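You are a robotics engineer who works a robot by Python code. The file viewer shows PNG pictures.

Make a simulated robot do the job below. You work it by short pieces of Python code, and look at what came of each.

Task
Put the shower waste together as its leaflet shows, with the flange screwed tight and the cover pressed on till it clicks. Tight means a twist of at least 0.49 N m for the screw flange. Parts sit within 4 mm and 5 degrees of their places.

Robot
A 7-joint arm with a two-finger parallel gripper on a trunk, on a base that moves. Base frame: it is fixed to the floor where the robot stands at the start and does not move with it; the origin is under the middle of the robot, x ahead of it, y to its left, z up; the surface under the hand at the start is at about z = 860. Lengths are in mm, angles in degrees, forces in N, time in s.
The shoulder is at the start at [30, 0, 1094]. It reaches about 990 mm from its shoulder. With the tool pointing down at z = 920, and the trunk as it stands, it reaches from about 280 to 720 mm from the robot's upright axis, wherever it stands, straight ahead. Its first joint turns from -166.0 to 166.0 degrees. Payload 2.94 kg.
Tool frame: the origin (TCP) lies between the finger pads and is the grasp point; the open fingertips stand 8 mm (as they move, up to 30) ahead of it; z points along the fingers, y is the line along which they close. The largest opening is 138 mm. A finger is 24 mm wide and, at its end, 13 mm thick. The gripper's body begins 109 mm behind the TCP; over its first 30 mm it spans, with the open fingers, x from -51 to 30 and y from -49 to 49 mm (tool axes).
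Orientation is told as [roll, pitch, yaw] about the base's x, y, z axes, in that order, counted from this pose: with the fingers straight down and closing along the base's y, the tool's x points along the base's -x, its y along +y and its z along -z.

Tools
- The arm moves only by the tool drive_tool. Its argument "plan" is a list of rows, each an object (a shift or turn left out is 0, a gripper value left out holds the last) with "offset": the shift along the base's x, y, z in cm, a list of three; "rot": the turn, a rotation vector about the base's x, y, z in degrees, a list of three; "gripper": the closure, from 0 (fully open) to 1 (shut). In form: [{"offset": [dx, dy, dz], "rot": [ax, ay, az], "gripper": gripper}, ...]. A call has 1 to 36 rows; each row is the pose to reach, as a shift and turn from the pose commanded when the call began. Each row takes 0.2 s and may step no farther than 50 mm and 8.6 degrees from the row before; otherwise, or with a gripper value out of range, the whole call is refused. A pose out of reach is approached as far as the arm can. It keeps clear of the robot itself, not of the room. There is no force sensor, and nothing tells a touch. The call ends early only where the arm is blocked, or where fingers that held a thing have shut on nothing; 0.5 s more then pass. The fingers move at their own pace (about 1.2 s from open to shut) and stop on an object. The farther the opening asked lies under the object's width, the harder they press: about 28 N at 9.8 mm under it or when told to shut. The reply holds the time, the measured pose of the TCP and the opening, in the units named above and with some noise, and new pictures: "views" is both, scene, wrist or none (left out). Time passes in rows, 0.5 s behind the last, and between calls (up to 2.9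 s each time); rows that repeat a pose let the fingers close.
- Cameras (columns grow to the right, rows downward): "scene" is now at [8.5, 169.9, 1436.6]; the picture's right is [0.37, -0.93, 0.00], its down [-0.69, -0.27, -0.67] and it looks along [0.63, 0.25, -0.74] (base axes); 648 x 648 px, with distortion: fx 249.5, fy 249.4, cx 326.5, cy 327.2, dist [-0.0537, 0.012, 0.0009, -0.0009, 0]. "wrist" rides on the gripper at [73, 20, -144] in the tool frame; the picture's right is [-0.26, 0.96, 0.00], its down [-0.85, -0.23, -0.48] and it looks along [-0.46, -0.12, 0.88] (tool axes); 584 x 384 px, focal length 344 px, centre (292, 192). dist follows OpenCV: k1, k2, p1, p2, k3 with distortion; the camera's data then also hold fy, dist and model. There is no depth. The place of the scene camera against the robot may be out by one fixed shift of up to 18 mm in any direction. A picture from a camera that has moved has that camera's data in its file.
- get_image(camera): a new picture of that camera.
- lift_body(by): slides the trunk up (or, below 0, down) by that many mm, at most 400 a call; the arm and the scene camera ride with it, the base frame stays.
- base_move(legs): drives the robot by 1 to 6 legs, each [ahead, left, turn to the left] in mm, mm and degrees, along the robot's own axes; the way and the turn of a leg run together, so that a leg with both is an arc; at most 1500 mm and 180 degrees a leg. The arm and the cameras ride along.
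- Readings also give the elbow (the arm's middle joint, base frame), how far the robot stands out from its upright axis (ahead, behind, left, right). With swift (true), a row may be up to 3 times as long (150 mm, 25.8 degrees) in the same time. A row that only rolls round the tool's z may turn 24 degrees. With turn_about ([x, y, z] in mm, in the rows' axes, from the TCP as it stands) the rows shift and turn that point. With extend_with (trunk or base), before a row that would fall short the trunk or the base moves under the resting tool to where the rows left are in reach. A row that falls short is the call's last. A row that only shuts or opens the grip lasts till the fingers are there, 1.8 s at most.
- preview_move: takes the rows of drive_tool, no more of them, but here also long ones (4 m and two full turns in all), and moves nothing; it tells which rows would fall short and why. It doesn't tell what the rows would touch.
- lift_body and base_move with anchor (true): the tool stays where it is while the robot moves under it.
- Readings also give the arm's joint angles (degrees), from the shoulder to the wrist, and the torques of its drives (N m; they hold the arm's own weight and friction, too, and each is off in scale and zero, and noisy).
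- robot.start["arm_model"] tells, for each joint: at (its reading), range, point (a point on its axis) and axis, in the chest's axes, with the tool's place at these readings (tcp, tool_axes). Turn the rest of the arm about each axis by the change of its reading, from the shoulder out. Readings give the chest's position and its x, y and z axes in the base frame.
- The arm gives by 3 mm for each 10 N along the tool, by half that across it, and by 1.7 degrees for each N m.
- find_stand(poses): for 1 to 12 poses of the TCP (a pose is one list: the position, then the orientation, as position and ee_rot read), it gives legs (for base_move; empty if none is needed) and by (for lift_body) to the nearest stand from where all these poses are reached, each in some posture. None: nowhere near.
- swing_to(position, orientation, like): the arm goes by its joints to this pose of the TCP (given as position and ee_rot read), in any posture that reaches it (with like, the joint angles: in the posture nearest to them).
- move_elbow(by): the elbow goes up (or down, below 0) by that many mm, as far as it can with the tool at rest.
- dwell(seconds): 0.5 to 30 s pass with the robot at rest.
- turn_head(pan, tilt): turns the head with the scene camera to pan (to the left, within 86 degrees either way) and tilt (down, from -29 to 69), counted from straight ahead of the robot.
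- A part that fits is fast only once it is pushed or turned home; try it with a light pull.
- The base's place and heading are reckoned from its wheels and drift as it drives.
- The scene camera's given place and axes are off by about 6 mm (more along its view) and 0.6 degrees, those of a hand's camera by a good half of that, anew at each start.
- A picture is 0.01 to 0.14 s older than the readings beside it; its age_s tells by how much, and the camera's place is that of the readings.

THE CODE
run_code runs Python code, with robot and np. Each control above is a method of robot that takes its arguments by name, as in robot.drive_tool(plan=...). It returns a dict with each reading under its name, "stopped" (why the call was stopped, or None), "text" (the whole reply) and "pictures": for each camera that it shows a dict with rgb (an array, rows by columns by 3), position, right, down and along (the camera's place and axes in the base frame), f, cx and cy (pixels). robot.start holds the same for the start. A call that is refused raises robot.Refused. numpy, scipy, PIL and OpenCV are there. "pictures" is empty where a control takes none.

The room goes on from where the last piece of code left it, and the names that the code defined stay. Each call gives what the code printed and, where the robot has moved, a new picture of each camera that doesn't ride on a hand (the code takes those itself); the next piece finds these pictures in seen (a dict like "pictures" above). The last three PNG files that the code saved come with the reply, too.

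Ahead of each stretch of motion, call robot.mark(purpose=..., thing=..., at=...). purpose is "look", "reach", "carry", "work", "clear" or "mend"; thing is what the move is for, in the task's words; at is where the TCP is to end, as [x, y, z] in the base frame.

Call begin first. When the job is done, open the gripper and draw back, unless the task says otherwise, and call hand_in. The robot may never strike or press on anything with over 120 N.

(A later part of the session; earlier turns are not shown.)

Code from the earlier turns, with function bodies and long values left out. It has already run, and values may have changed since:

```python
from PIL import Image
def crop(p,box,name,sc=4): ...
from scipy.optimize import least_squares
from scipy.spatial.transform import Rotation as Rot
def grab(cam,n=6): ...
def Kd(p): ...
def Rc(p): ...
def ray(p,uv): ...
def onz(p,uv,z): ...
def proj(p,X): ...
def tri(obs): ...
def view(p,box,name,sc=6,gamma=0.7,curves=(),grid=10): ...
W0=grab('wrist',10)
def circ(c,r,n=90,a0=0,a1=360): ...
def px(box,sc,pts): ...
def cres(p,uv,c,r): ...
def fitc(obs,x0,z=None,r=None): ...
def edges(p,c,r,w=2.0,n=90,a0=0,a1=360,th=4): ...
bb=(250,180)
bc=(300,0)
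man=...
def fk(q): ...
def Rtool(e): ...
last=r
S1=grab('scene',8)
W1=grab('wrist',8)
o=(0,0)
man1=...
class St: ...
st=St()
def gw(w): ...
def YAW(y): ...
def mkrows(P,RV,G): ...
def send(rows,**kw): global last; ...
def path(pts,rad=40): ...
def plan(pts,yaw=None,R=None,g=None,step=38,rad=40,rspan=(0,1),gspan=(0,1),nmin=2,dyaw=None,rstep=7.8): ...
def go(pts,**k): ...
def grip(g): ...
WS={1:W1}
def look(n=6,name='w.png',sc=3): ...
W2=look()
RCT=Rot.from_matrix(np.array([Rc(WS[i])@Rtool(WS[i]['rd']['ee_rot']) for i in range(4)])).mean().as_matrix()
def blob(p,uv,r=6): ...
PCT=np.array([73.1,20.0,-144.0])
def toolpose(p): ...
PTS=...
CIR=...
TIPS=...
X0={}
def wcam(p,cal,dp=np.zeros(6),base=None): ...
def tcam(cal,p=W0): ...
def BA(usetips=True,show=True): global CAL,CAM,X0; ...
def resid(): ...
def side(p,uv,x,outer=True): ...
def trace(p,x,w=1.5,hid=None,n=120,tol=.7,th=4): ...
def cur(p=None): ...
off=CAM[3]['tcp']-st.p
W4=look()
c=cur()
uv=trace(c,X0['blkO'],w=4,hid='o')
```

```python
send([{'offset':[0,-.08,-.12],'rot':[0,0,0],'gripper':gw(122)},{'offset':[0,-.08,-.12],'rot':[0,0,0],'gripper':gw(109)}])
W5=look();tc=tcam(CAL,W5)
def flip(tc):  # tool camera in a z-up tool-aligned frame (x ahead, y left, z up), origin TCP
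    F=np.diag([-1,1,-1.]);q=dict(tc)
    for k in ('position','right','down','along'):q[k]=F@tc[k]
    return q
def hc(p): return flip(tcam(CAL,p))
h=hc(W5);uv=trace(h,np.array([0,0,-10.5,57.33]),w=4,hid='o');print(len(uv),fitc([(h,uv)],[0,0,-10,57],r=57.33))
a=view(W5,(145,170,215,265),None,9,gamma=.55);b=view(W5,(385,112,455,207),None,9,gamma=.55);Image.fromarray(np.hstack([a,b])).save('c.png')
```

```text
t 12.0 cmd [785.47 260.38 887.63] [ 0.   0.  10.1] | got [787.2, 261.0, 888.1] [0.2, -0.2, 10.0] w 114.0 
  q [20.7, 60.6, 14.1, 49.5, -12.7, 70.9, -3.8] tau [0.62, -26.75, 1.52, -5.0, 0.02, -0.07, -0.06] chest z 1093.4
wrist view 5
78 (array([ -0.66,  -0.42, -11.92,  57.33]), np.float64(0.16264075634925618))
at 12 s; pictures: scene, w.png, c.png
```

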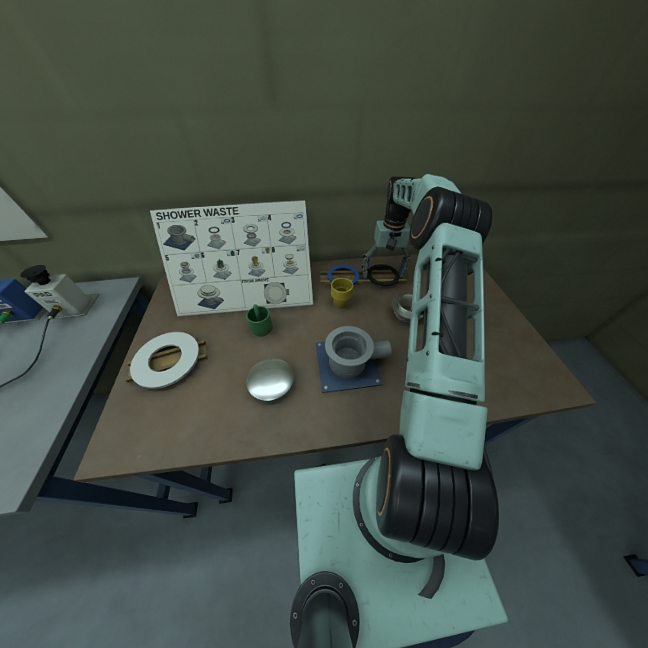

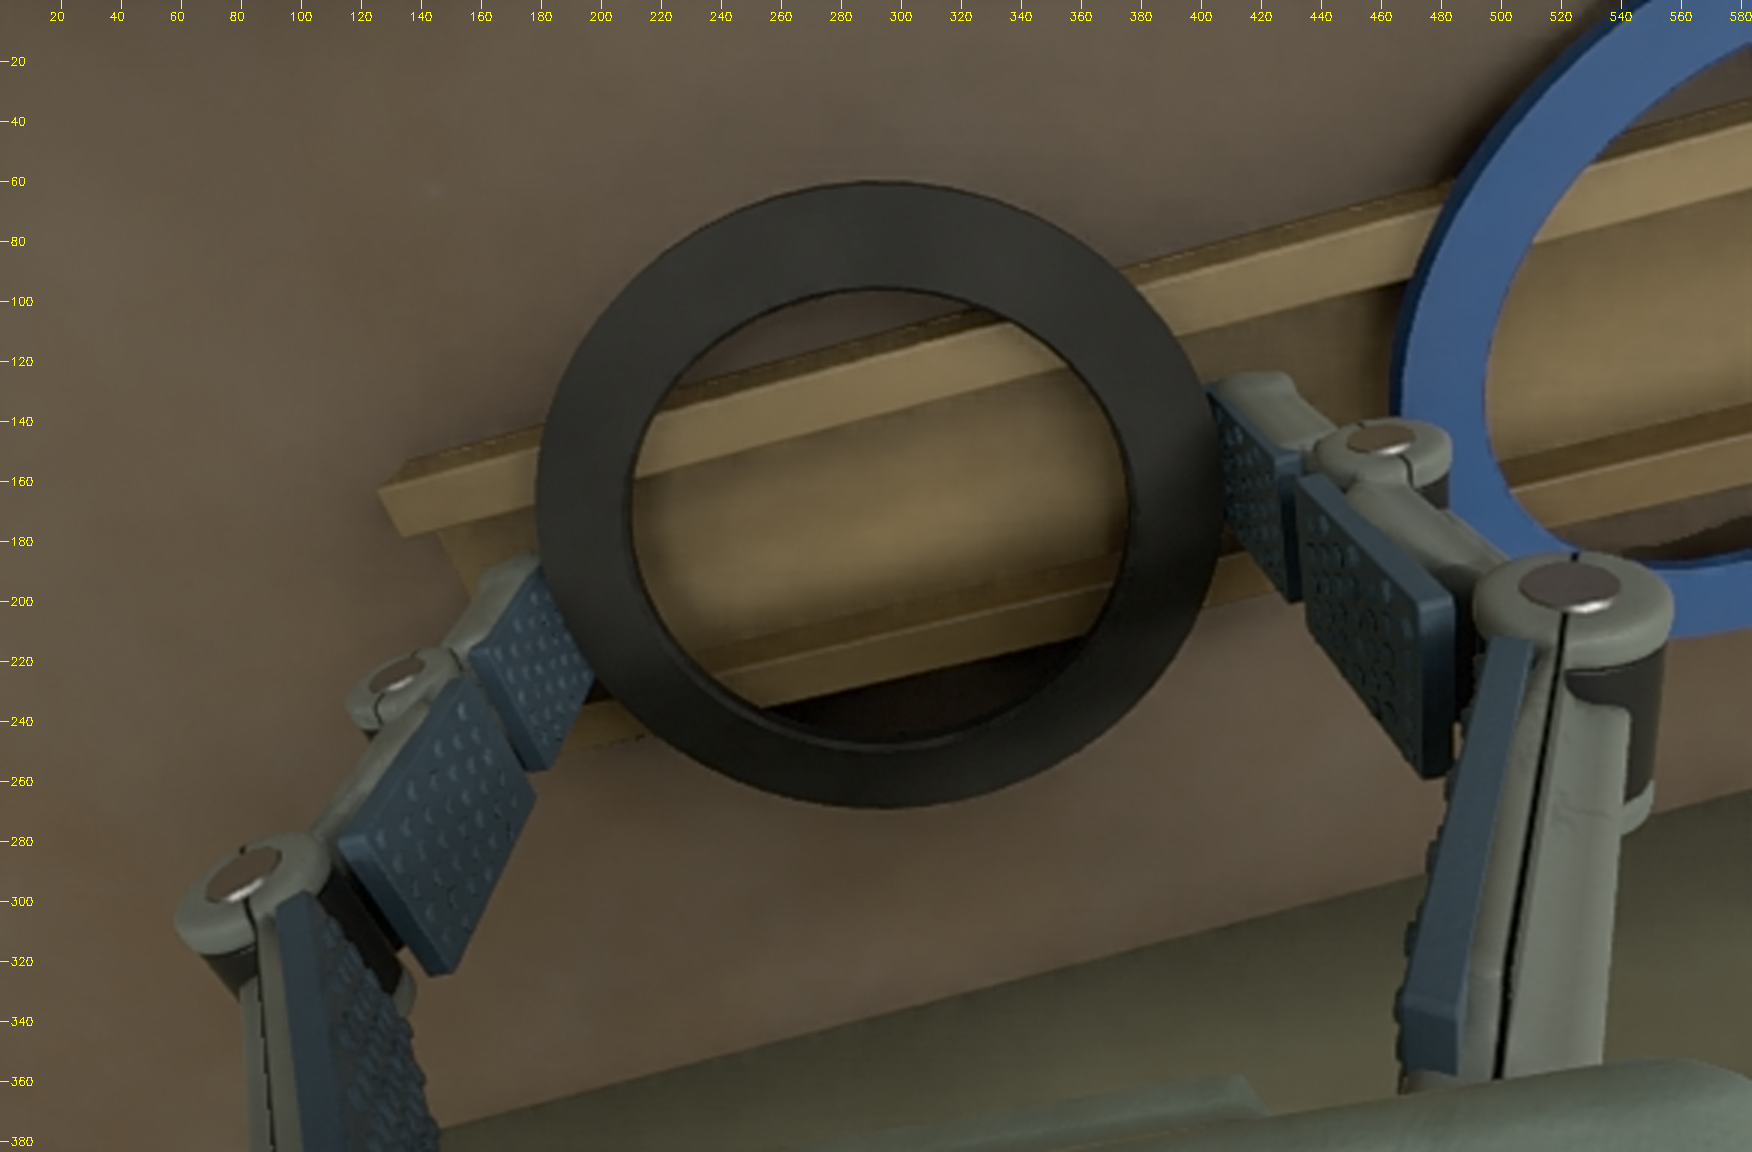

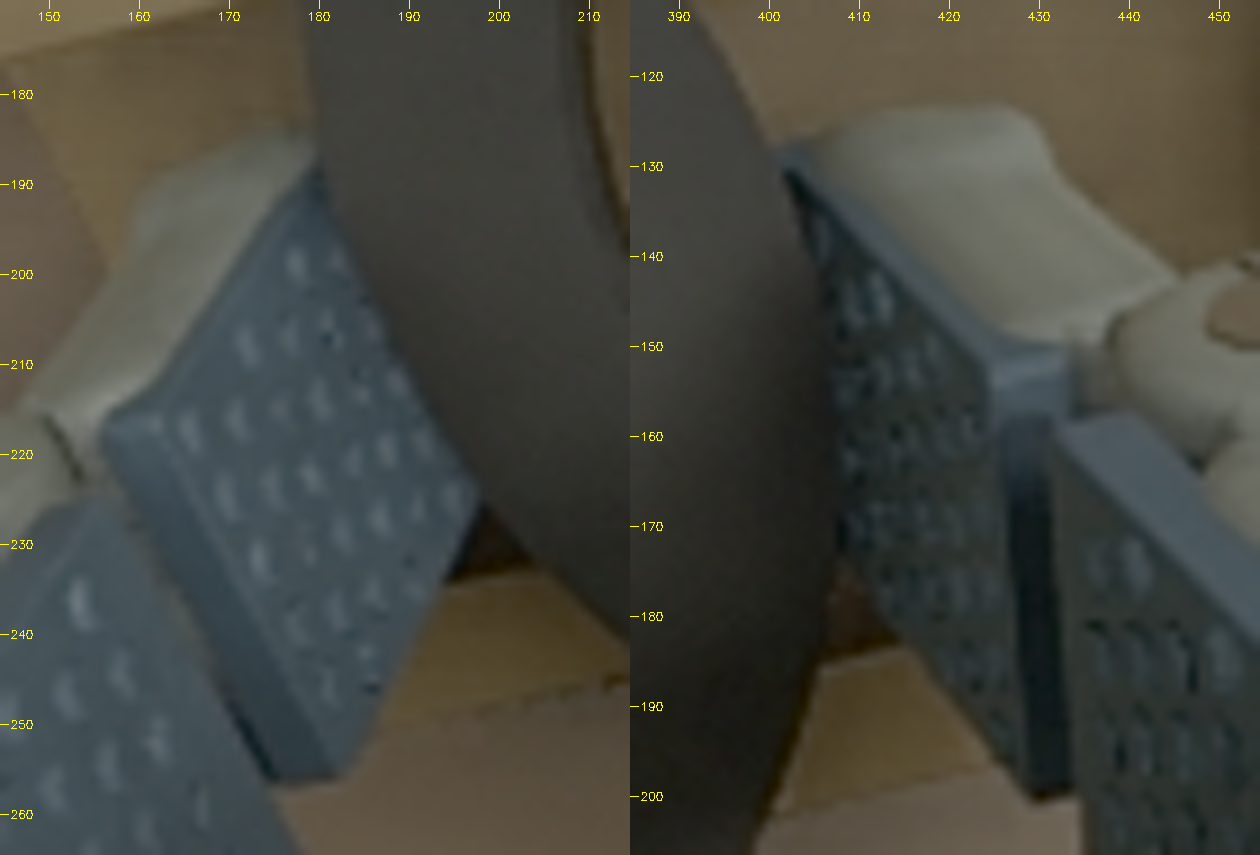

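```python
robot.mark(purpose='carry',thing='black seal ring',at=[418,355,960])
rows=plan([[785,260.4,950],[700,280,1005],[418,355,1015],[418,355,982]],rad=45)
print(len(rows),robot.preview_move(plan=rows)['text'])
send(rows);W6=look()
h=hc(W6);uv=trace(h,np.array([-.6,-.4,-12,57.33]),w=3,hid='o');print(len(uv),fitc([(h,uv)],[0,0,-10,57],r=57.33))
```

```text
16 every row is in reach
t 16.8 cmd [418. 355. 982.] [ 0.   0.  10.1] | got [417.7, 353.7, 980.6] [0.1, -0.1, 9.9] w 114.0 
  q [-40.6, -0.8, -37.1, 131.2, -0.5, 49.3, 9.5] tau [0.28, -8.36, 0.16, -4.58, -0.07, 0.05, 0.0] chest z 1094.3
wrist view 6
87 (array([ -0.77,  -0.44, -12.  ,  57.33]), np.float64(0.12293840084256547))
at 17 s; pictures: scene, w.png
```

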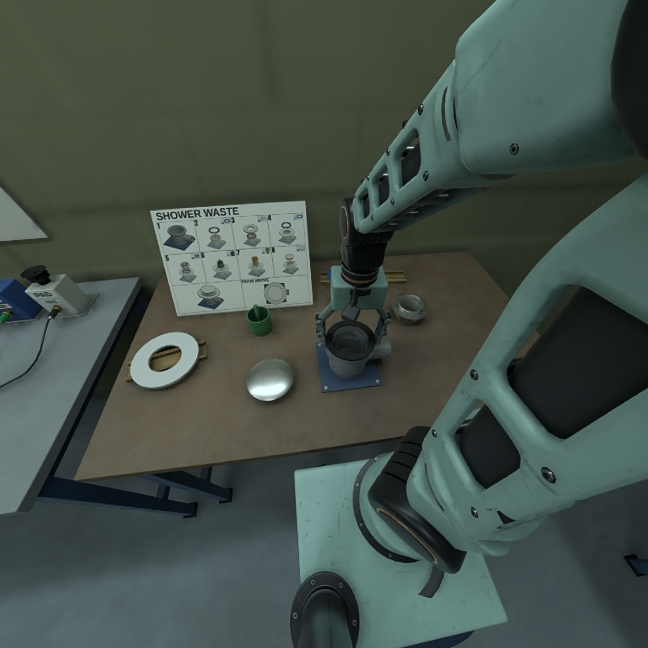

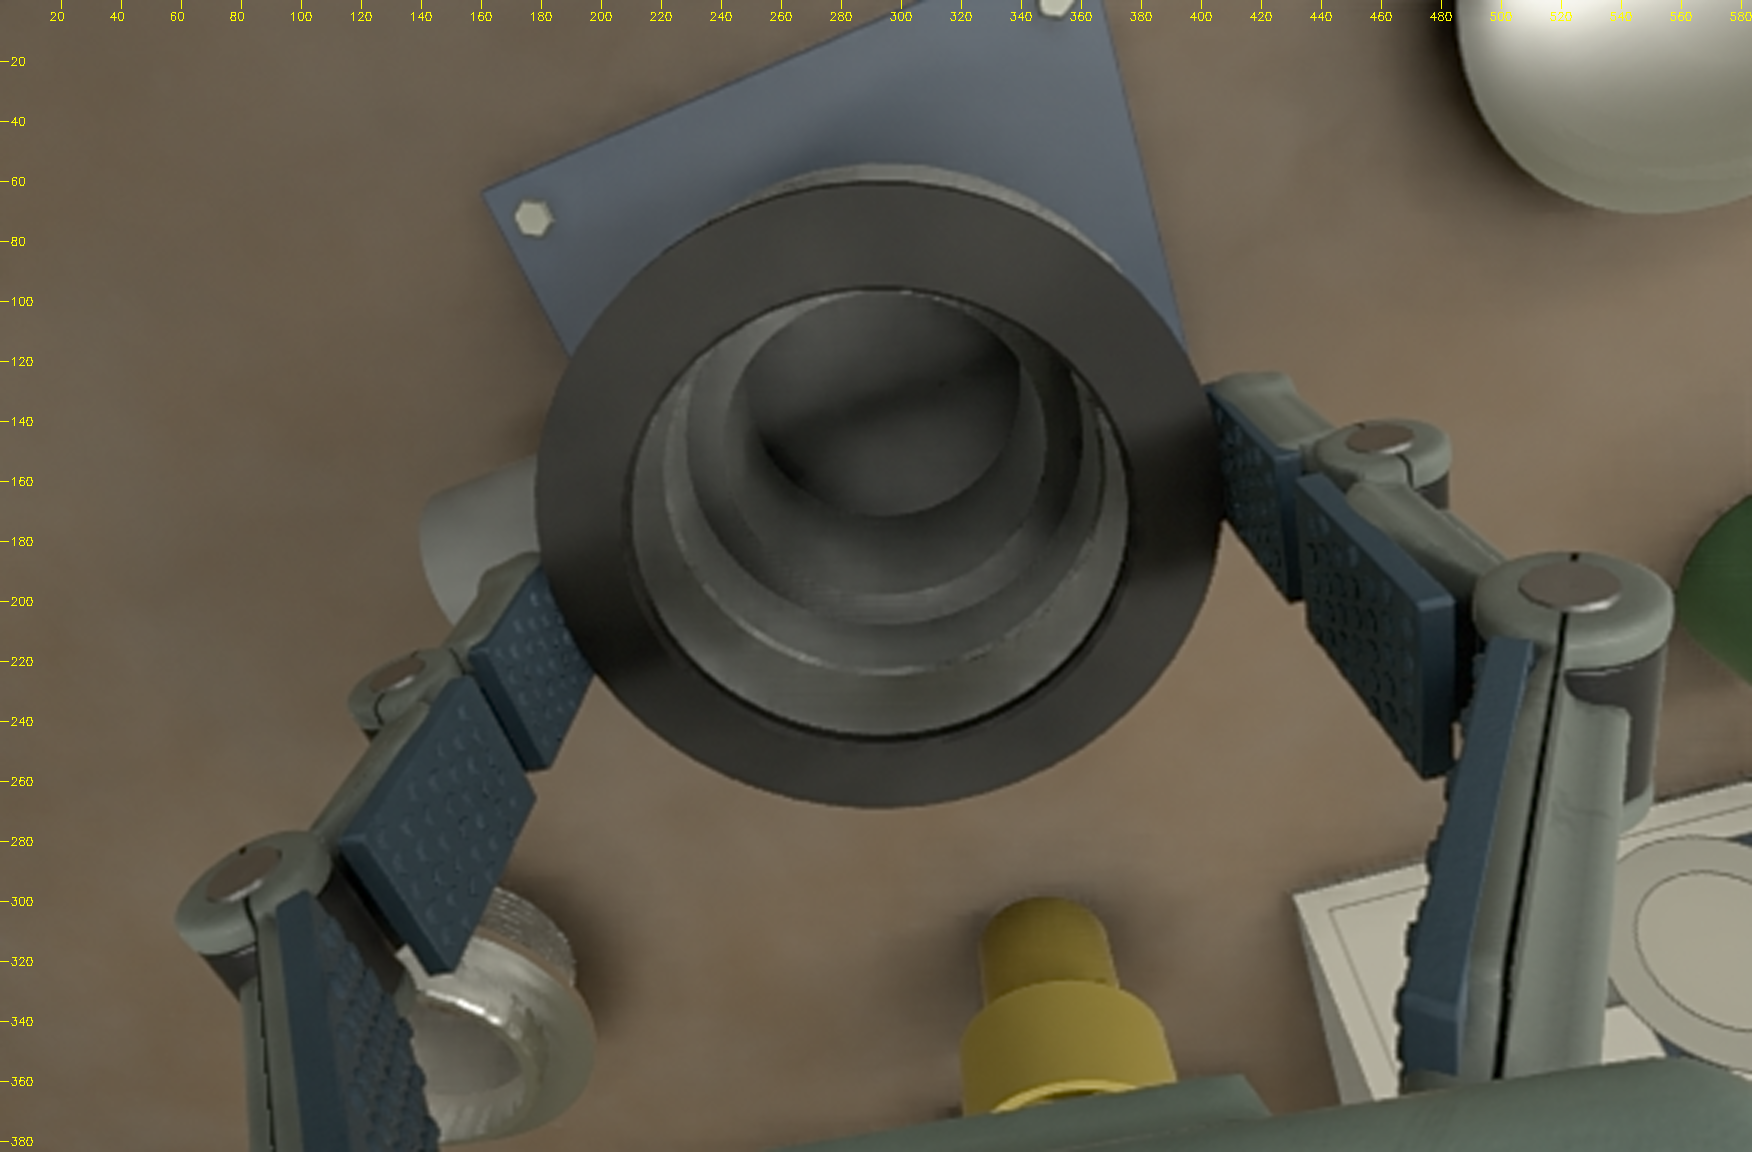

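```python
def arc(p,x,a0,a1,w=3,n=40,th=3,tol=.7):
    uv=edges(p,x[:3],x[3],w=w,n=n,a0=a0,a1=a1,th=th)
    for i in range(3):
        y,_=fitc([(p,uv)],x,z=x[2],r=x[3]);e=cres(p,uv,y[:3],y[3]);uv=uv[np.abs(e)<tol*(2-.5*i)]
    return uv
c=cur()
PTS['bA'][6]=blob(W6,(177.5,72),10)
CIR['bodyO'][6]=arc(c,X0['bodyO'],135,205)
c4=cur(W4);CIR['blkO'][4]=trace(c4,X0['blkO'],w=4,hid='o')
PTS['r1'][4]=px(o,3,(373,491));PTS['r4'][4]=px(o,3,(399,539))
CIR['floor']={0:px(bc,6,[(709,495),(530,684),(650,620),(690,415)]),1:px(o,3,[(297,290),(395,387),(330,360)]),6:px(o,3,[(885,516),(1021,395),(980,480),(790,475)])}
CIR['stepI']={0:px(bc,6,[(779,530),(590,738),(425,590),(630,384)]),1:px(o,3,[(244,312),(355,420),(300,253)]),2:px(o,3,[(640,45),(767,179),(885,50)]),6:px(o,3,[(885,593),(1047,440),(722,440)])}
CIR['stepO']={0:px(bc,6,[(822,530),(590,775),(750,690)]),1:px(o,3,[(221,305),(350,437),(265,398)]),6:px(o,3,[(885,624),(1083,440),(686,440)])}
BA(True,2);resid()
c=CAM[6];print(c['tcp'],st.p)
view(c,(160,40,420,280),'a.png',5,gamma=.5,curves=[proj(c,circ(X0[k],X0[k][3])) for k in ('bodyO','bodyI','floor','stepI','stepO')]);
```

```text
rms 0.30303655162709164
cal [ 2.89  0.04  0.36 -0.19  0.26  0.14] +- [0.5  0.29 1.06 0.08 0.07 0.06]
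base [1.85 2.   0.21] +- [0.81 1.12 0.09]
a [11.89 -0.09] +- [0.12 0.38]
v0 [ 0.02  0.02  0.15 -0.01  0.    0.  ] +- [0.5  0.5  0.42 0.05 0.05 0.06]
v1 [ 0.21 -0.15 -0.46 -0.03 -0.02  0.01] +- [0.41 0.43 0.47 0.05 0.05 0.05]
v2 [-0.25 -0.36  0.18  0.03 -0.   -0.  ] +- [0.33 0.33 0.33 0.05 0.04 0.04]
v3 [-0.24  0.72  0.36  0.04 -0.   -0.06] +- [0.43 0.39 0.39 0.06 0.06 0.07]
v4 [ 0.85 -0.12 -0.28  0.   -0.    0.02] +- [0.47 0.39 0.4  0.06 0.06 0.06]
v6 [-0.34  0.05  0.   -0.02  0.02 -0.01] +- [0.32 0.34 0.4  0.06 0.06 0.06]
t137.9 [7.79] +- [0.59]
t126.1 [13.51] +- [0.68]
bA [373.36 274.83 866.3 ] +- [0.62 0.59 1.62]
bB [337.55 400.04 866.91] +- [0.63 0.48 1.6 ]
bC [498.04 310.15 867.79] +- [0.79 0.46 1.92]
bD [462.89 435.56 865.74] +- [0.69 0.43 1.72]
r1 [770.23 176.44 870.92] +- [0.79 0.62 1.45]
r2 [828.43 187.4  872.19] +- [1.07 0.64 1.59]
r3 [819.76 185.11 870.47] +- [1.05 0.67 1.61]
r4 [779.19 178.54 872.01] +- [0.82 0.6  1.4 ]
stem [501.7  613.38 953.3 ] +- [0.73 0.62 1.41]
bodyO [418.03 355.   942.81  58.12] +- [0.57 0.36 1.28 0.13]
bodyI [417.93 355.32 941.61  41.53] +- [0.57 0.37 1.29 0.1 ]
yel [636.6  393.87 937.92  33.19] +- [0.73 0.32 1.24 0.1 ]
grT [502.1  613.03 919.99  32.06] +- [0.68 0.49 1.32 0.1 ]
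bluO [760.55 398.33 877.29  55.2 ] +- [0.76 0.4  1.22 0.19]
blkO [785.57 260.42 876.58  57.16] +- [0.76 0.4  1.32 0.21]
floor [418.06 355.68 883.58  32.92] +- [0.67 0.5  2.19 0.61]
stepI [418.08 355.15 923.71  33.45] +- [0.6  0.38 1.36 0.14]
stepO [417.65 355.18 925.5   40.71] +- [0.66 0.39 1.53 0.27]
bA {0: [-0.0, 0.0], 1: [-0.0, 0.2], 6: [0.0, -0.1]}
bB {0: [-0.0, -0.1], 1: [-0.0, 0.1]}
bC {0: [0.0, -0.0], 2: [-0.0, 0.0]}
bD {1: [-0.0, -0.1], 2: [0.0, 0.1]}
r1 {0: [0.2, 0.7], 2: [-0.2, -0.3], 3: [-0.1, 0.1], 4: [0.1, -0.1]}
r2 {0: [0.2, -0.1], 2: [0.2, -0.0], 3: [-0.2, 0.0]}
r3 {0: [0.5, -0.2], 2: [0.1, -0.0], 3: [-0.2, 0.1]}
r4 {0: [-0.1, 0.0], 2: [-0.2, -0.1], 3: [0.1, -0.3], 4: [0.0, 0.3]}
stem {1: [-0.1, -0.4], 2: [0.1, 0.2]}
bodyO {0: (115, 0.18), 1: (116, 0.16), 2: (67, 0.14), 6: (31, 0.27)}
bodyI {0: (118, 0.2), 1: (119, 0.26), 2: (62, 0.32)}
yel {0: (76, 0.13), 1: (71, 0.15), 2: (117, 0.14)}
grT {1: (76, 0.11), 2: (108, 0.14)}
bluO {0: (64, 0.14), 1: (64, 0.15), 2: (67, 0.12), 3: (20, 0.15)}
blkO {0: (63, 0.18), 2: (65, 0.17), 3: (88, 0.17), 4: (88, 0.17)}
floor {0: (4, 0.81), 1: (3, 0.18), 6: (4, 0.43)}
stepI {0: (4, 0.1), 1: (3, 0.31), 2: (3, 0.19), 6: (3, 0.25)}
stepO {0: (3, 0.39), 1: (3, 0.23), 6: (3, 0.08)}
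[417.48 354.7  980.89] [418. 355. 982.]
at 17 s; pictures: a.png
```

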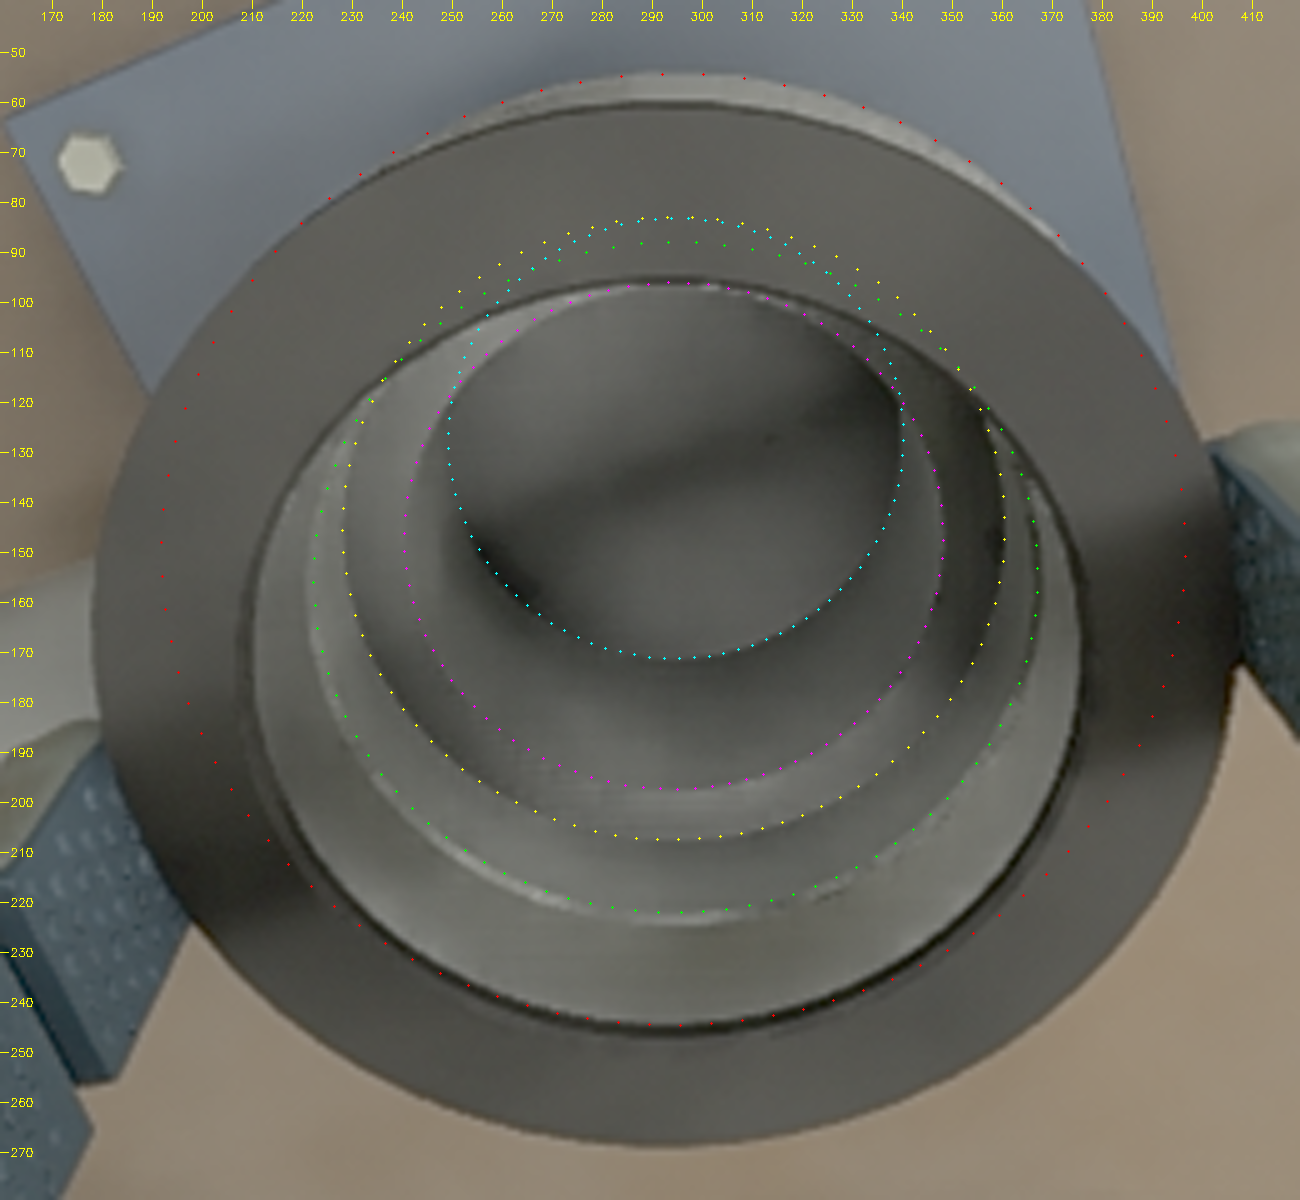

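```python
def force(r,ref=None):
    q=r['joint angles'];J=np.zeros((6,7));p,R,_=fk(q)
    for i in range(7):
        q2=list(q);q2[i]+=.01;p2,R2,_=fk(q2);J[:3,i]=(p2-p)/1000/np.radians(.01);J[3:,i]=Rot.from_matrix(R2@np.linalg.inv(R)).as_rotvec()/np.radians(.01)
    d=np.array(r['joint torques'])-np.array(ref['joint torques'])
    F=-np.linalg.lstsq(J[:3].T,d,rcond=None)[0]
    return np.array(r['chest axes']).T@F
ref=last
r=go([[419.2,356,968],[419.2,356,960.5]],step=10,rad=4);print(force(r,ref))
W7=look()
h=hc(W7);uv=trace(h,np.array([-.6,-.4,-12,57.33]),w=3,hid='o');print(len(uv),fitc([(h,uv)],[0,0,-10,57],r=57.33))
PTS['bA'][7]=blob(W7,proj(cur(),X0['bA'])[0],10)
c=cur();print(c['tcp'],proj(c,X0['bA']),PTS['bA'][7])
view(c,(160,40,420,280),'a.png',5,gamma=.5,curves=[proj(c,circ(X0[k],X0[k][3])) for k in ('bodyO','bodyI','floor','stepI','stepO')]);
```

```text
t 17.7 cmd [419.2 356.  960.5] [ 0.   0.  10.1] | got [419.1, 354.6, 963.5] [0.3, 0.0, 10.1] w 114.0 
  q [-39.8, 2.2, -37.2, 132.3, 2.3, 45.9, 6.6] tau [-0.82, -5.31, 0.99, -3.2, 0.67, -0.91, 0.0] chest z 1095.1
[-3.39 -4.28 13.82]
wrist view 7
86 (array([ -0.76,  -0.46, -11.97,  57.33]), np.float64(0.11865536293237317))
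[418.79 354.69 962.99] [[168.44  74.68]] [167.79  74.51]
at 18 s; pictures: scene, w.png, a.png
```

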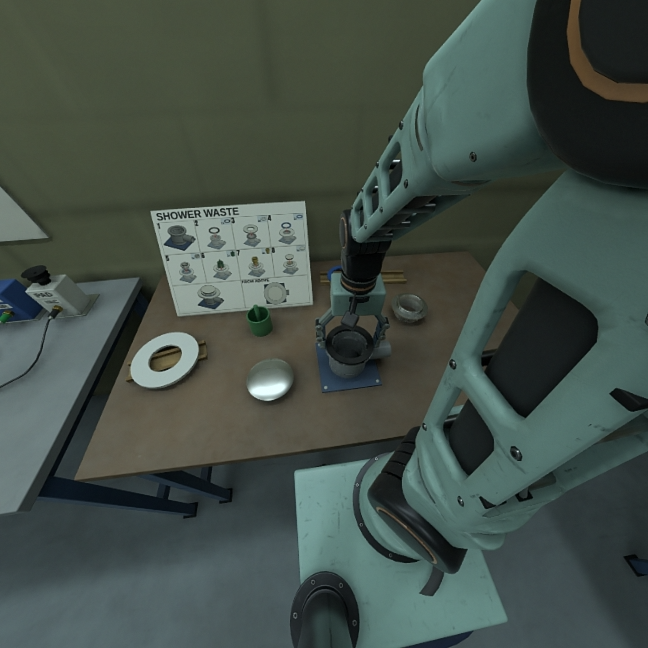

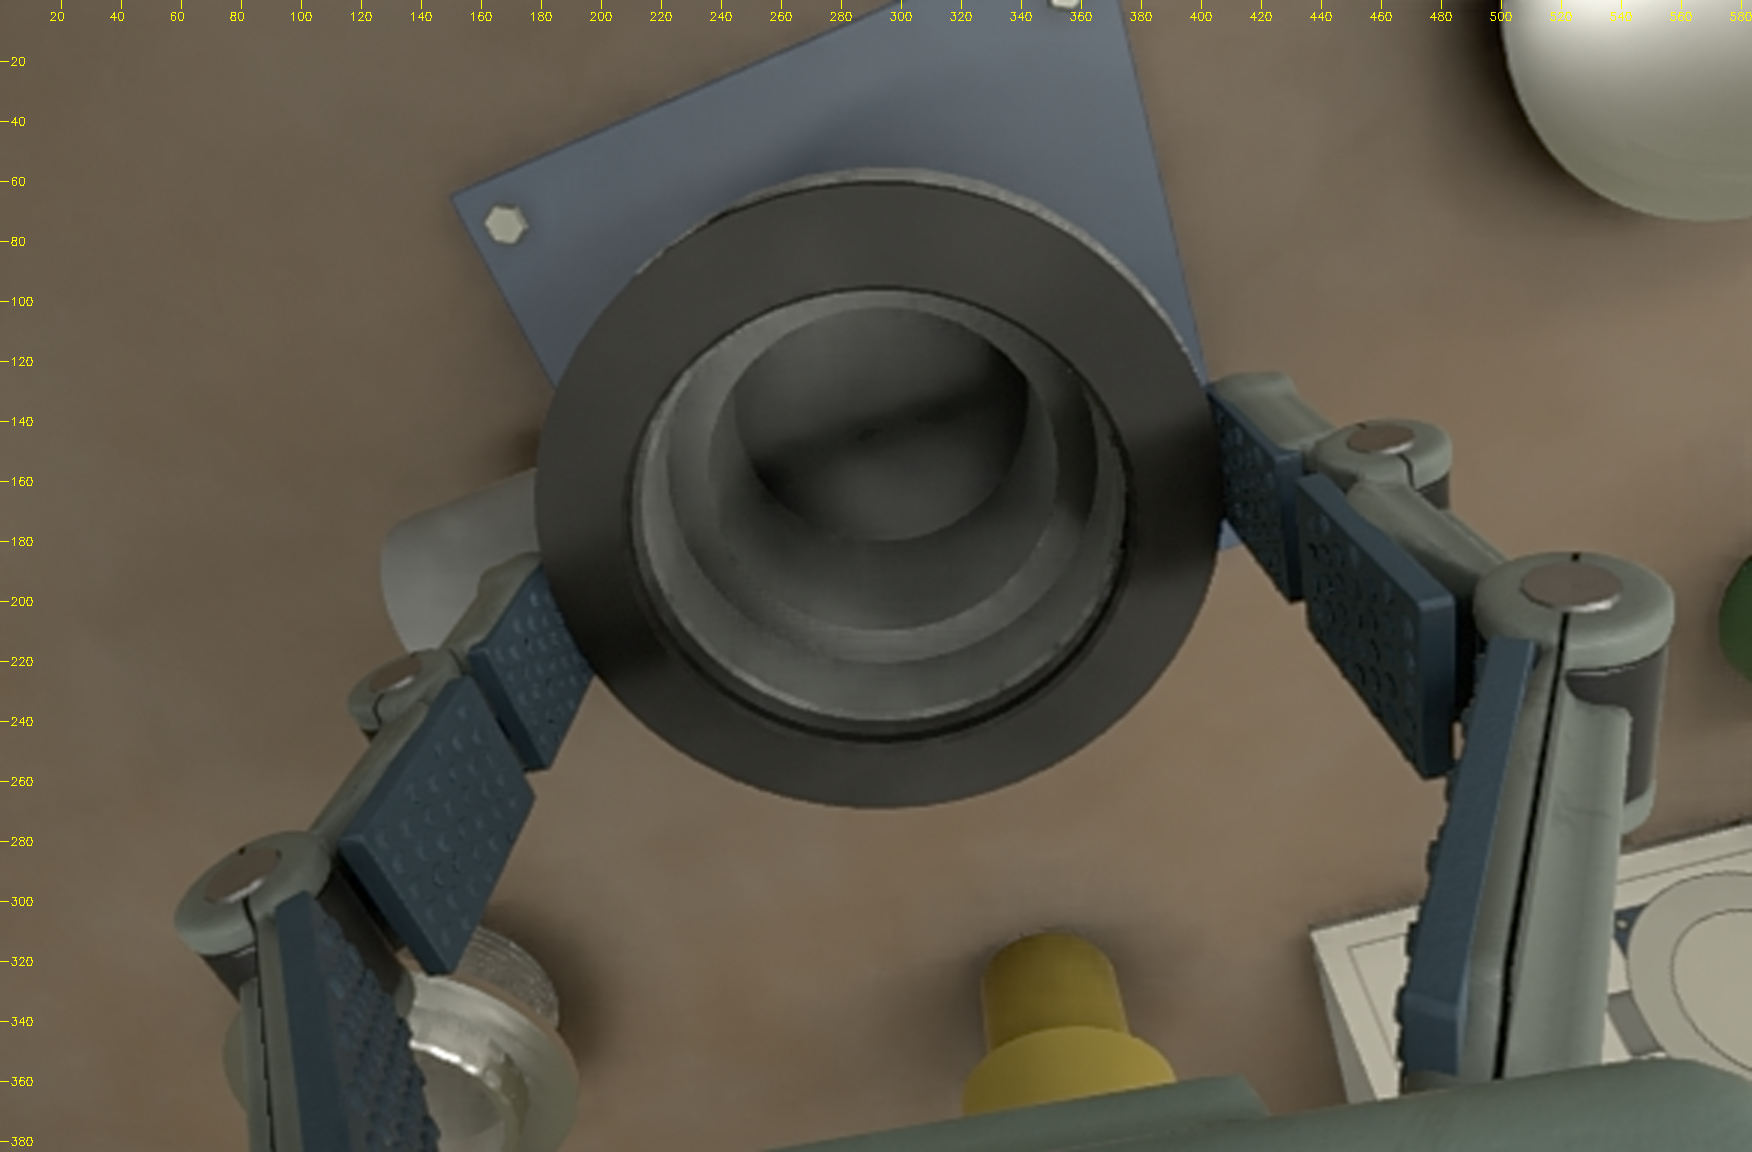

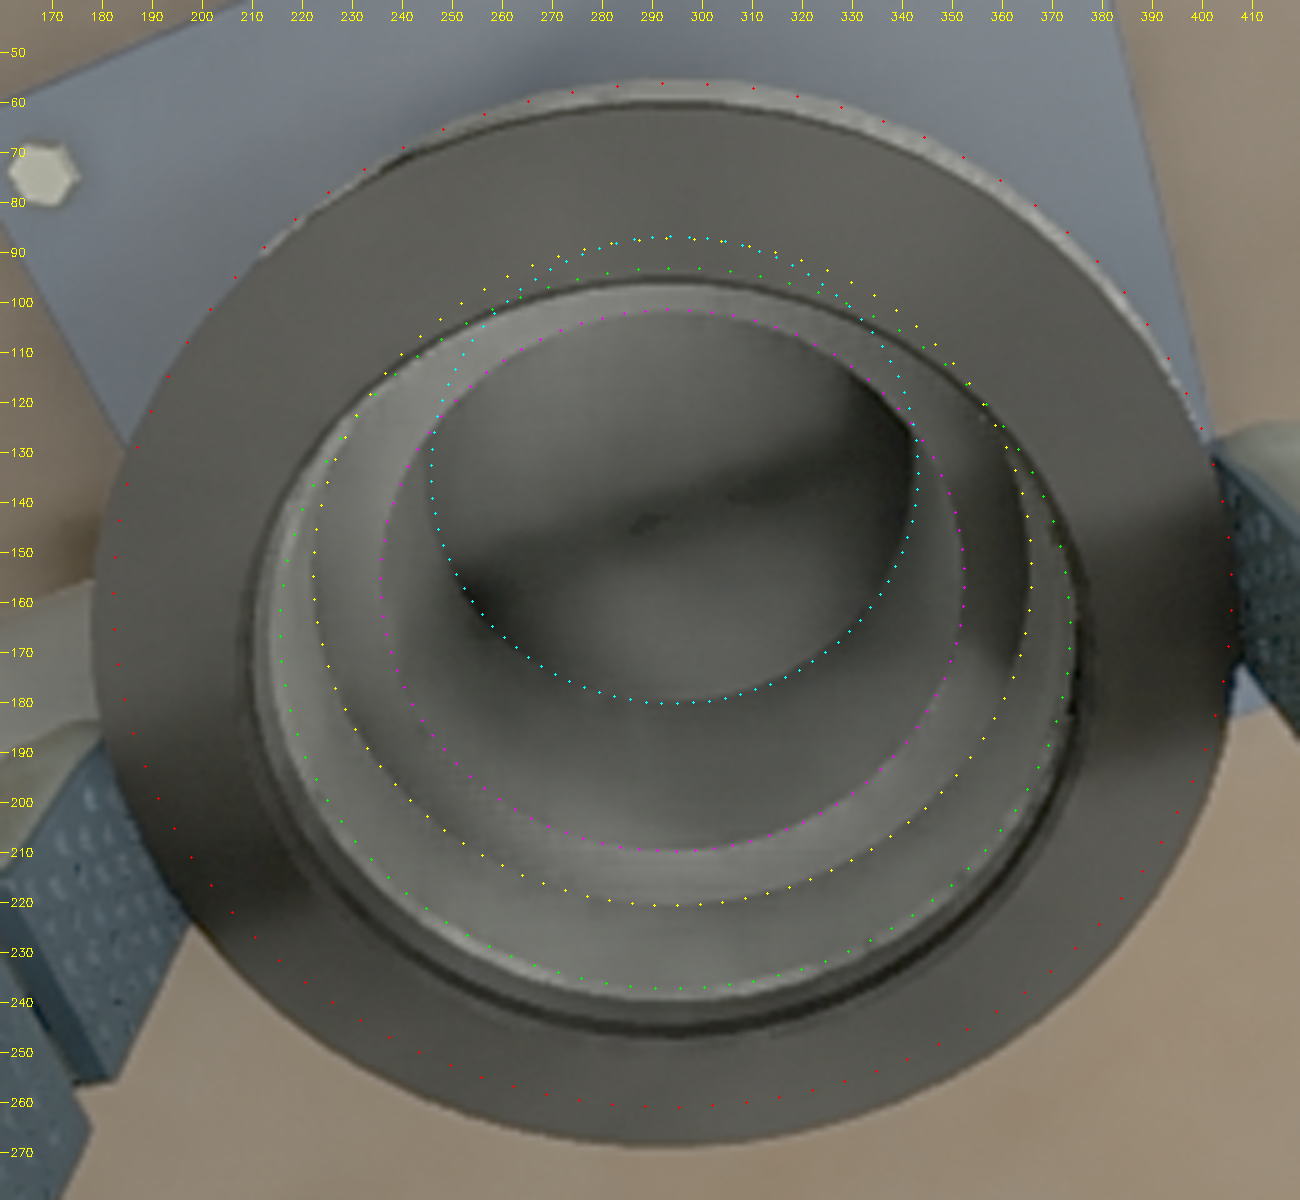

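```python
CIR['bodyO'][7]=arc(c,X0['bodyO'],120,200)
for v in (0,1,2,6,7):
    cc=CAM.get(v,c)
    CIR['stepI'][v]=trace(cc,X0['stepI'],w=1.5,th=2)
for v in (6,7):
    cc=CAM.get(v,c);CIR['stepO'][v]=arc(cc,X0['stepO'],-110,110,w=1.5,th=1.5);CIR['floor'][v]=arc(cc,X0['floor'],-60,80,w=1.5,th=1.5)
BA(True,2)
c=CAM[7];print(c['tcp'],'ring centre',c['tcp']+c['Rt']@np.array([.76,-.46,11.7]))
```

```text
rms 0.34506767119337045
cal [ 2.93 -0.    0.38 -0.18  0.24  0.14] +- [0.5  0.29 1.06 0.07 0.07 0.06]
base [1.99 1.72 0.22] +- [0.79 1.06 0.09]
a [11.89 -0.09] +- [0.12 0.38]
v0 [ 0.02  0.02  0.08 -0.02  0.01  0.  ] +- [0.5  0.5  0.4  0.05 0.05 0.06]
v1 [ 0.3  -0.09 -0.52 -0.04 -0.    0.  ] +- [0.4  0.42 0.48 0.06 0.05 0.05]
v2 [-0.17 -0.45  0.03  0.03 -0.01 -0.01] +- [0.31 0.31 0.32 0.05 0.04 0.04]
v3 [-0.17  0.71  0.33  0.04 -0.   -0.06] +- [0.42 0.39 0.38 0.06 0.06 0.07]
v4 [ 0.94 -0.11 -0.31  0.   -0.    0.02] +- [0.46 0.39 0.4  0.06 0.06 0.06]
v6 [-0.01 -0.15 -0.33  0.    0.27 -0.01] +- [0.3  0.29 0.4  0.06 0.14 0.06]
v7 [-0.79  0.21  0.99 -0.01 -0.18  0.02] +- [0.3  0.29 0.42 0.06 0.14 0.06]
t137.9 [7.79] +- [0.59]
t126.1 [13.51] +- [0.68]
bA [373.2  274.5  865.96] +- [0.61 0.56 1.66]
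bB [337.65 399.93 866.53] +- [0.62 0.44 1.57]
bC [498.26 310.06 867.4 ] +- [0.78 0.43 1.91]
bD [463.04 435.53 865.52] +- [0.67 0.4  1.71]
r1 [770.34 176.44 870.87] +- [0.79 0.61 1.44]
r2 [828.54 187.41 872.15] +- [1.07 0.64 1.59]
r3 [819.87 185.12 870.43] +- [1.05 0.66 1.61]
r4 [779.29 178.54 871.97] +- [0.82 0.59 1.39]
stem [501.85 613.42 953.07] +- [0.72 0.61 1.4 ]
bodyO [418.29 354.83 942.44  58.07] +- [0.56 0.31 1.26 0.13]
bodyI [418.07 355.23 941.33  41.55] +- [0.56 0.32 1.27 0.1 ]
yel [636.79 393.83 937.74  33.2 ] +- [0.72 0.3  1.23 0.09]
grT [502.25 613.07 919.78  32.07] +- [0.67 0.48 1.31 0.1 ]
bluO [760.65 398.33 877.27  55.19] +- [0.75 0.4  1.22 0.19]
blkO [785.67 260.42 876.55  57.16] +- [0.76 0.4  1.32 0.21]
floor [418.14 354.9  880.17  34.1 ] +- [0.63 0.35 1.65 0.33]
stepI [418.05 355.06 923.97  33.4 ] +- [0.56 0.32 1.26 0.08]
stepO [417.71 355.06 924.86  40.93] +- [0.63 0.32 1.46 0.21]
[417.99 354.9  963.98] ring centre [417.35 354.36 952.28]
at 18 s; pictures: none, as the robot has not moved
```

```python
robot.mark(purpose='clear',thing='black seal ring',at=[419,356,1010])
g0=st.g
def row(d,g,rot=(0,0,0)): return {'offset':[float(v)/10 for v in d],'rot':[float(v) for v in rot],'gripper':float(g)}
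send([row((0,0,3),g0),row((0,0,3),gw(118)),row((0,0,3),gw(126)),row((0,0,10),gw(126)),row((0,0,28),gw(126)),row((0,0,44),gw(126)),row((0,0,50),gw(126))])
W8=look();c=cur()
uv=trace(c,np.array([418,355,947.5,57.16]),w=3,hid='o');print(len(uv),fitc([(c,uv)],[418,355,947,57],r=57.16))
```

```text
t 20.0 cmd [ 419.2  356.  1010.5] [ 0.   0.  10.1] | got [419.1, 355.8, 1008.6] [-0.2, -0.1, 10.2] w 126.1 
  q [-40.3, -3.8, -35.6, 128.4, -2.8, 54.6, 11.9] tau [0.13, -7.63, 0.28, -5.18, 0.04, 0.12, 0.0] chest z 1095.1
wrist view 8
90 (array([418.64, 354.99, 946.68,  57.16]), np.float64(0.11795014194194145))
at 20 s; pictures: scene, w.png
```

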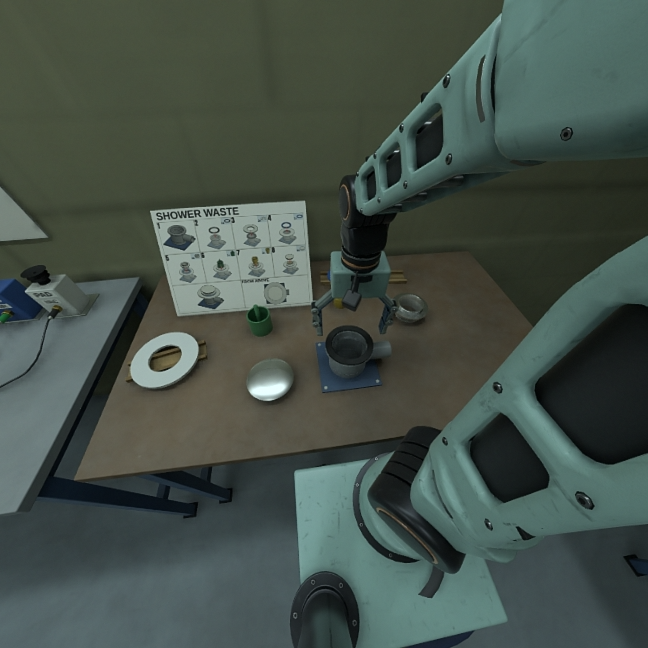

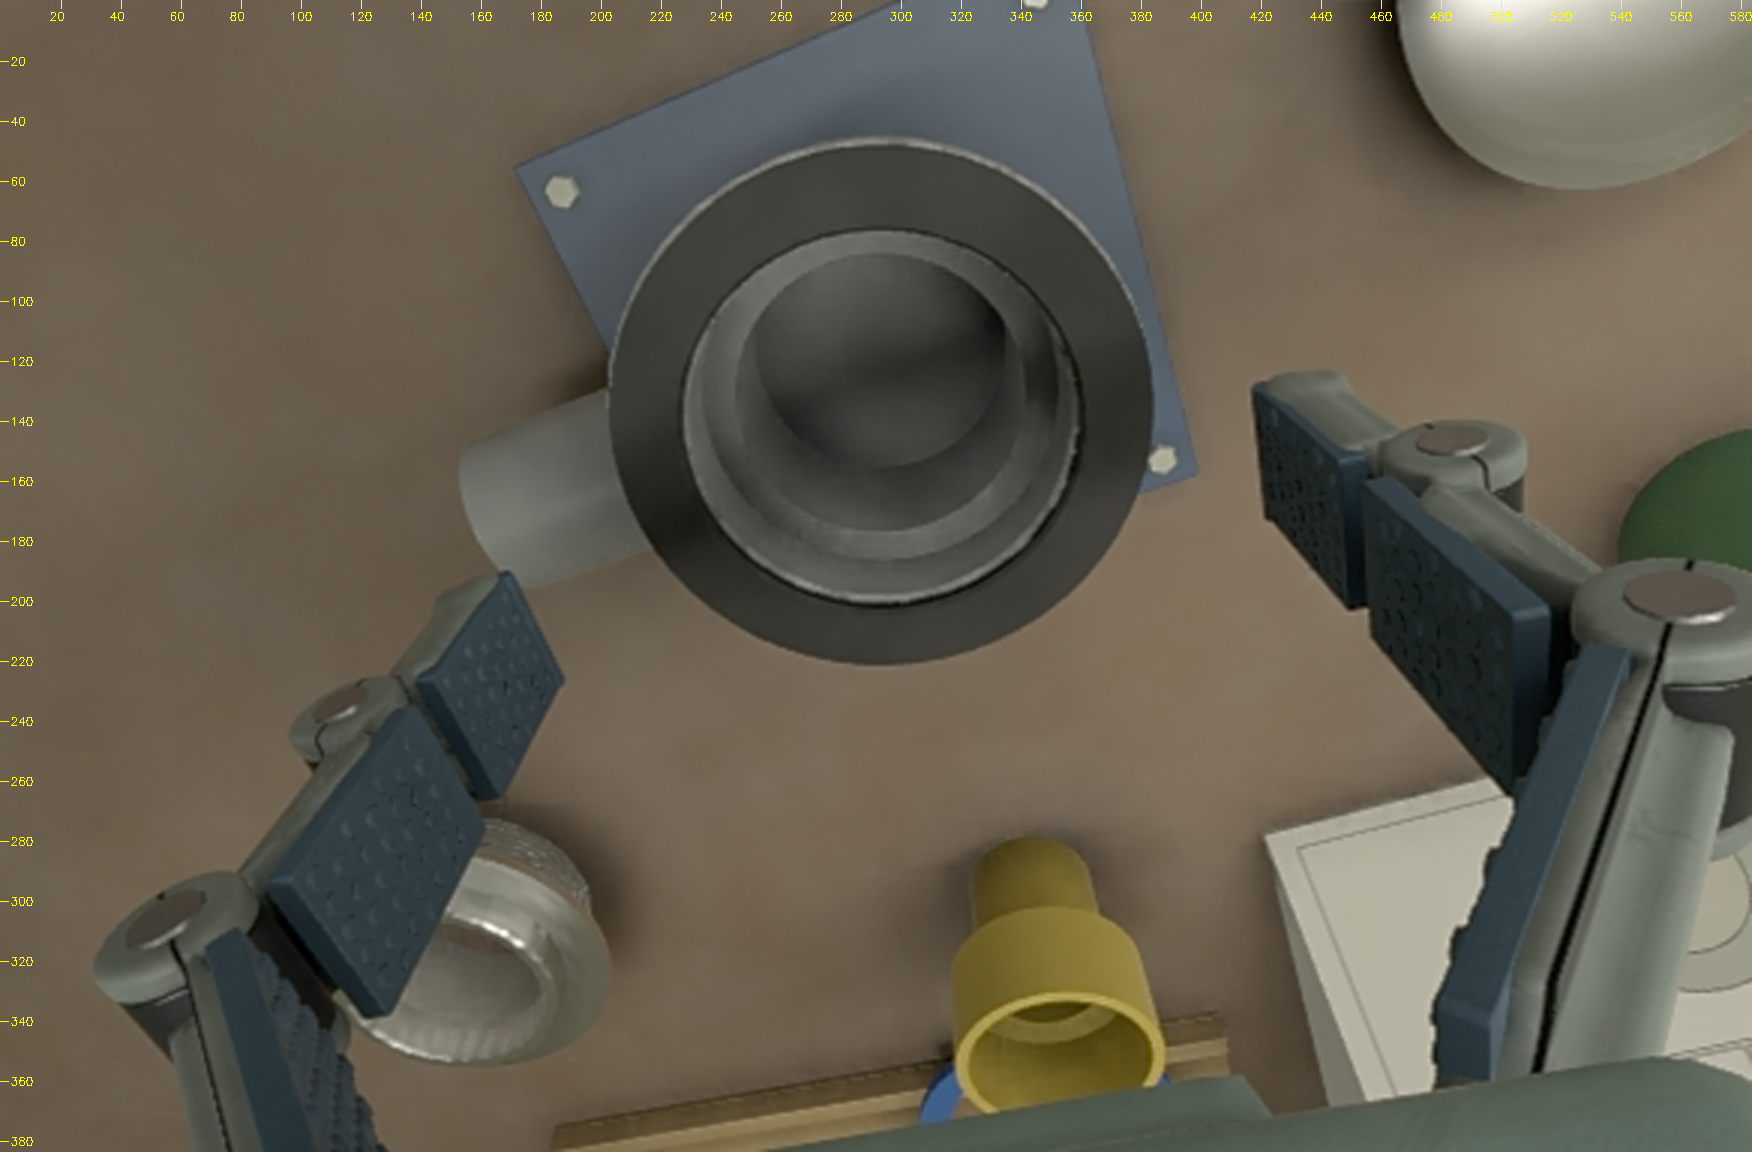

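```python
PTS['bA'][8]=blob(W8,(187,63.5),10);PTS['bD'][8]=blob(W8,(387,153),6)
CIR['yel'][8]=arc(c,X0['yel'],70,290,w=2)
CIR['stepI'][8]=trace(c,X0['stepI'],w=1.5,th=2)
BA(True,0)
def scal(S,obsP,obsC):
    def cam(x):
        q=dict(S);R=Rot.from_rotvec(x[3:],degrees=True).as_matrix()@Rc(S);q.update(position=S['position']+x[:3],right=R[0],down=R[1],along=R[2]);return q
    def f(x):
        q=cam(x);R=[x/[12,12,12,.6,.6,.6]]
        for X,uv in obsP:R.append((proj(q,X)[0]-uv)/.25)
        for X,uv in obsC:R.append(cres(q,uv,X[:3],X[3])/.25/max(1,np.sqrt(len(uv)/8)))
        return np.concatenate(R)
    s=least_squares(f,np.zeros(6),loss='soft_l1');print('scene corr',s.x,np.sqrt(np.mean(s.fun**2)));return cam(s.x),s.x
b5=(120,255)
oP=[(X0['bA'],px(b5,5,(1288,629))),(X0['bB'],px(b5,5,(1029,663))),(X0['bD'],px(b5,5,(997,448))),(X0['stem'],px(b5,5,(679,257)))]
oC=[(X0['bodyO'],px(b5,5,[(1026,450),(1145,354),(1269,460),(1150,555)])),(X0['yel'],px(b5,5,[(1055,155),(1110,114),(1167,155)])),(X0['grT'],px(b5,5,[(633,300),(695,253),(748,293),(688,339)])),(X0['bluO'],px(b5,5,[(1036,103),(1115,51),(1198,105)])),(X0['blkO'],px(b5,5,[(1234,92),(1310,46),(1397,105)]))]
S1c,sx=scal(S1,oP,oC)
oC=[(X,trace(S1c,X,w=1.2,hid='o')) for X,_ in oC];S1c,sx=scal(S1,oP,oC)
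uvs=px(b5,5,[(52,580),(290,383),(396,470),(150,432),(90,645)])
x,e=fitc([(S1c,uvs),(CAM[1],man1['whO'][1:3]),(CAM[1],man1['whO'][4:])],[355,830,880,85]);print(x,e)
x,e=fitc([(S1c,trace(S1c,x,w=1.5)),(CAM[1],trace(CAM[1],x,w=2))],x);print('whO',x,e);whO=x
x=np.r_[x[:3],42];x,e=fitc([(S1c,trace(S1c,x,w=1.5)),(CAM[1],trace(CAM[1],x,w=2))],x);print('whI',x,e);whI=x
print('rail',onz(CAM[1],px(o,3,[(1247,212),(1294,336),(1433,133),(1592,55),(1452,258),(1605,180)]),872))
print('cov',fitc([(S1c,px(b5,5,[(631,640),(735,731),(870,605),(765,516)])),(CAM[1],man1['cov']),(CAM[8],px(o,3,[(1398,30),(1580,189),(1450,135),(1720,150)])),(CAM[7],px(o,3,[(1502,20),(1710,221),(1570,160)]))],[340,540,875,57]))
print('flO',fitc([(CAM[0],man['flO'][1][1]),(CAM[1],man1['flO']),(CAM[8],px(o,3,[(611,965),(480,1066),(570,1035)])),(CAM[2],px(o,3,[(249,625),(280,705)]))],[630,180,885,55]))
```

```text
rms 0.33808962635870227
scene corr [ 1.68  0.79 -3.34  0.73 -0.25  0.28] 0.8611786928607799
scene corr [ 1.07 -2.33 -5.25  0.55  0.   -0.  ] 0.4390983292515226
[346.22 812.32 897.93  84.57] 0.35319605251337904
whO [345.73 812.19 900.64  84.65] 0.3314788386416904
whI [349.98 820.84 890.86  41.79] 0.3017470197155745
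rail [[374.98 724.63 872.  ]
 [427.12 754.82 872.  ]
 [343.75 794.35 872.  ]
 [315.03 849.06 872.  ]
 [392.84 815.48 872.  ]
 [360.92 869.94 872.  ]]
cov (array([334.85, 536.49, 881.11,  57.73]), np.float64(0.28677107708341515))
flO (array([625.76, 183.97, 893.11,  55.7 ]), np.float64(0.16875159977810658))
at 20 s; pictures: none, as the robot has not moved
```

```python
robot.mark(purpose='reach',thing='white tray ring',at=[385,774,903])
rows=plan([[400,600,1030],[380,770,1000],[383,773,965]],yaw=29.5,g=gw(62),gspan=(.1,.8))
print(len(rows),robot.preview_move(plan=rows)['text'])
send(rows);W9=look()
```

```text
15 every row is in reach
t 23.5 cmd [383. 773. 965.] [ 0.   0.  29.5] | got [383.1, 773.0, 964.4] [0.0, 0.0, 29.2] w 62.6 
  q [-57.9, 40.5, -17.6, 75.1, 12.4, 66.4, 25.8] tau [0.02, -24.68, -1.49, -5.01, 0.06, -0.03, -0.06] chest z 1094.2
wrist view 9
at 23 s; pictures: scene, w.png
```

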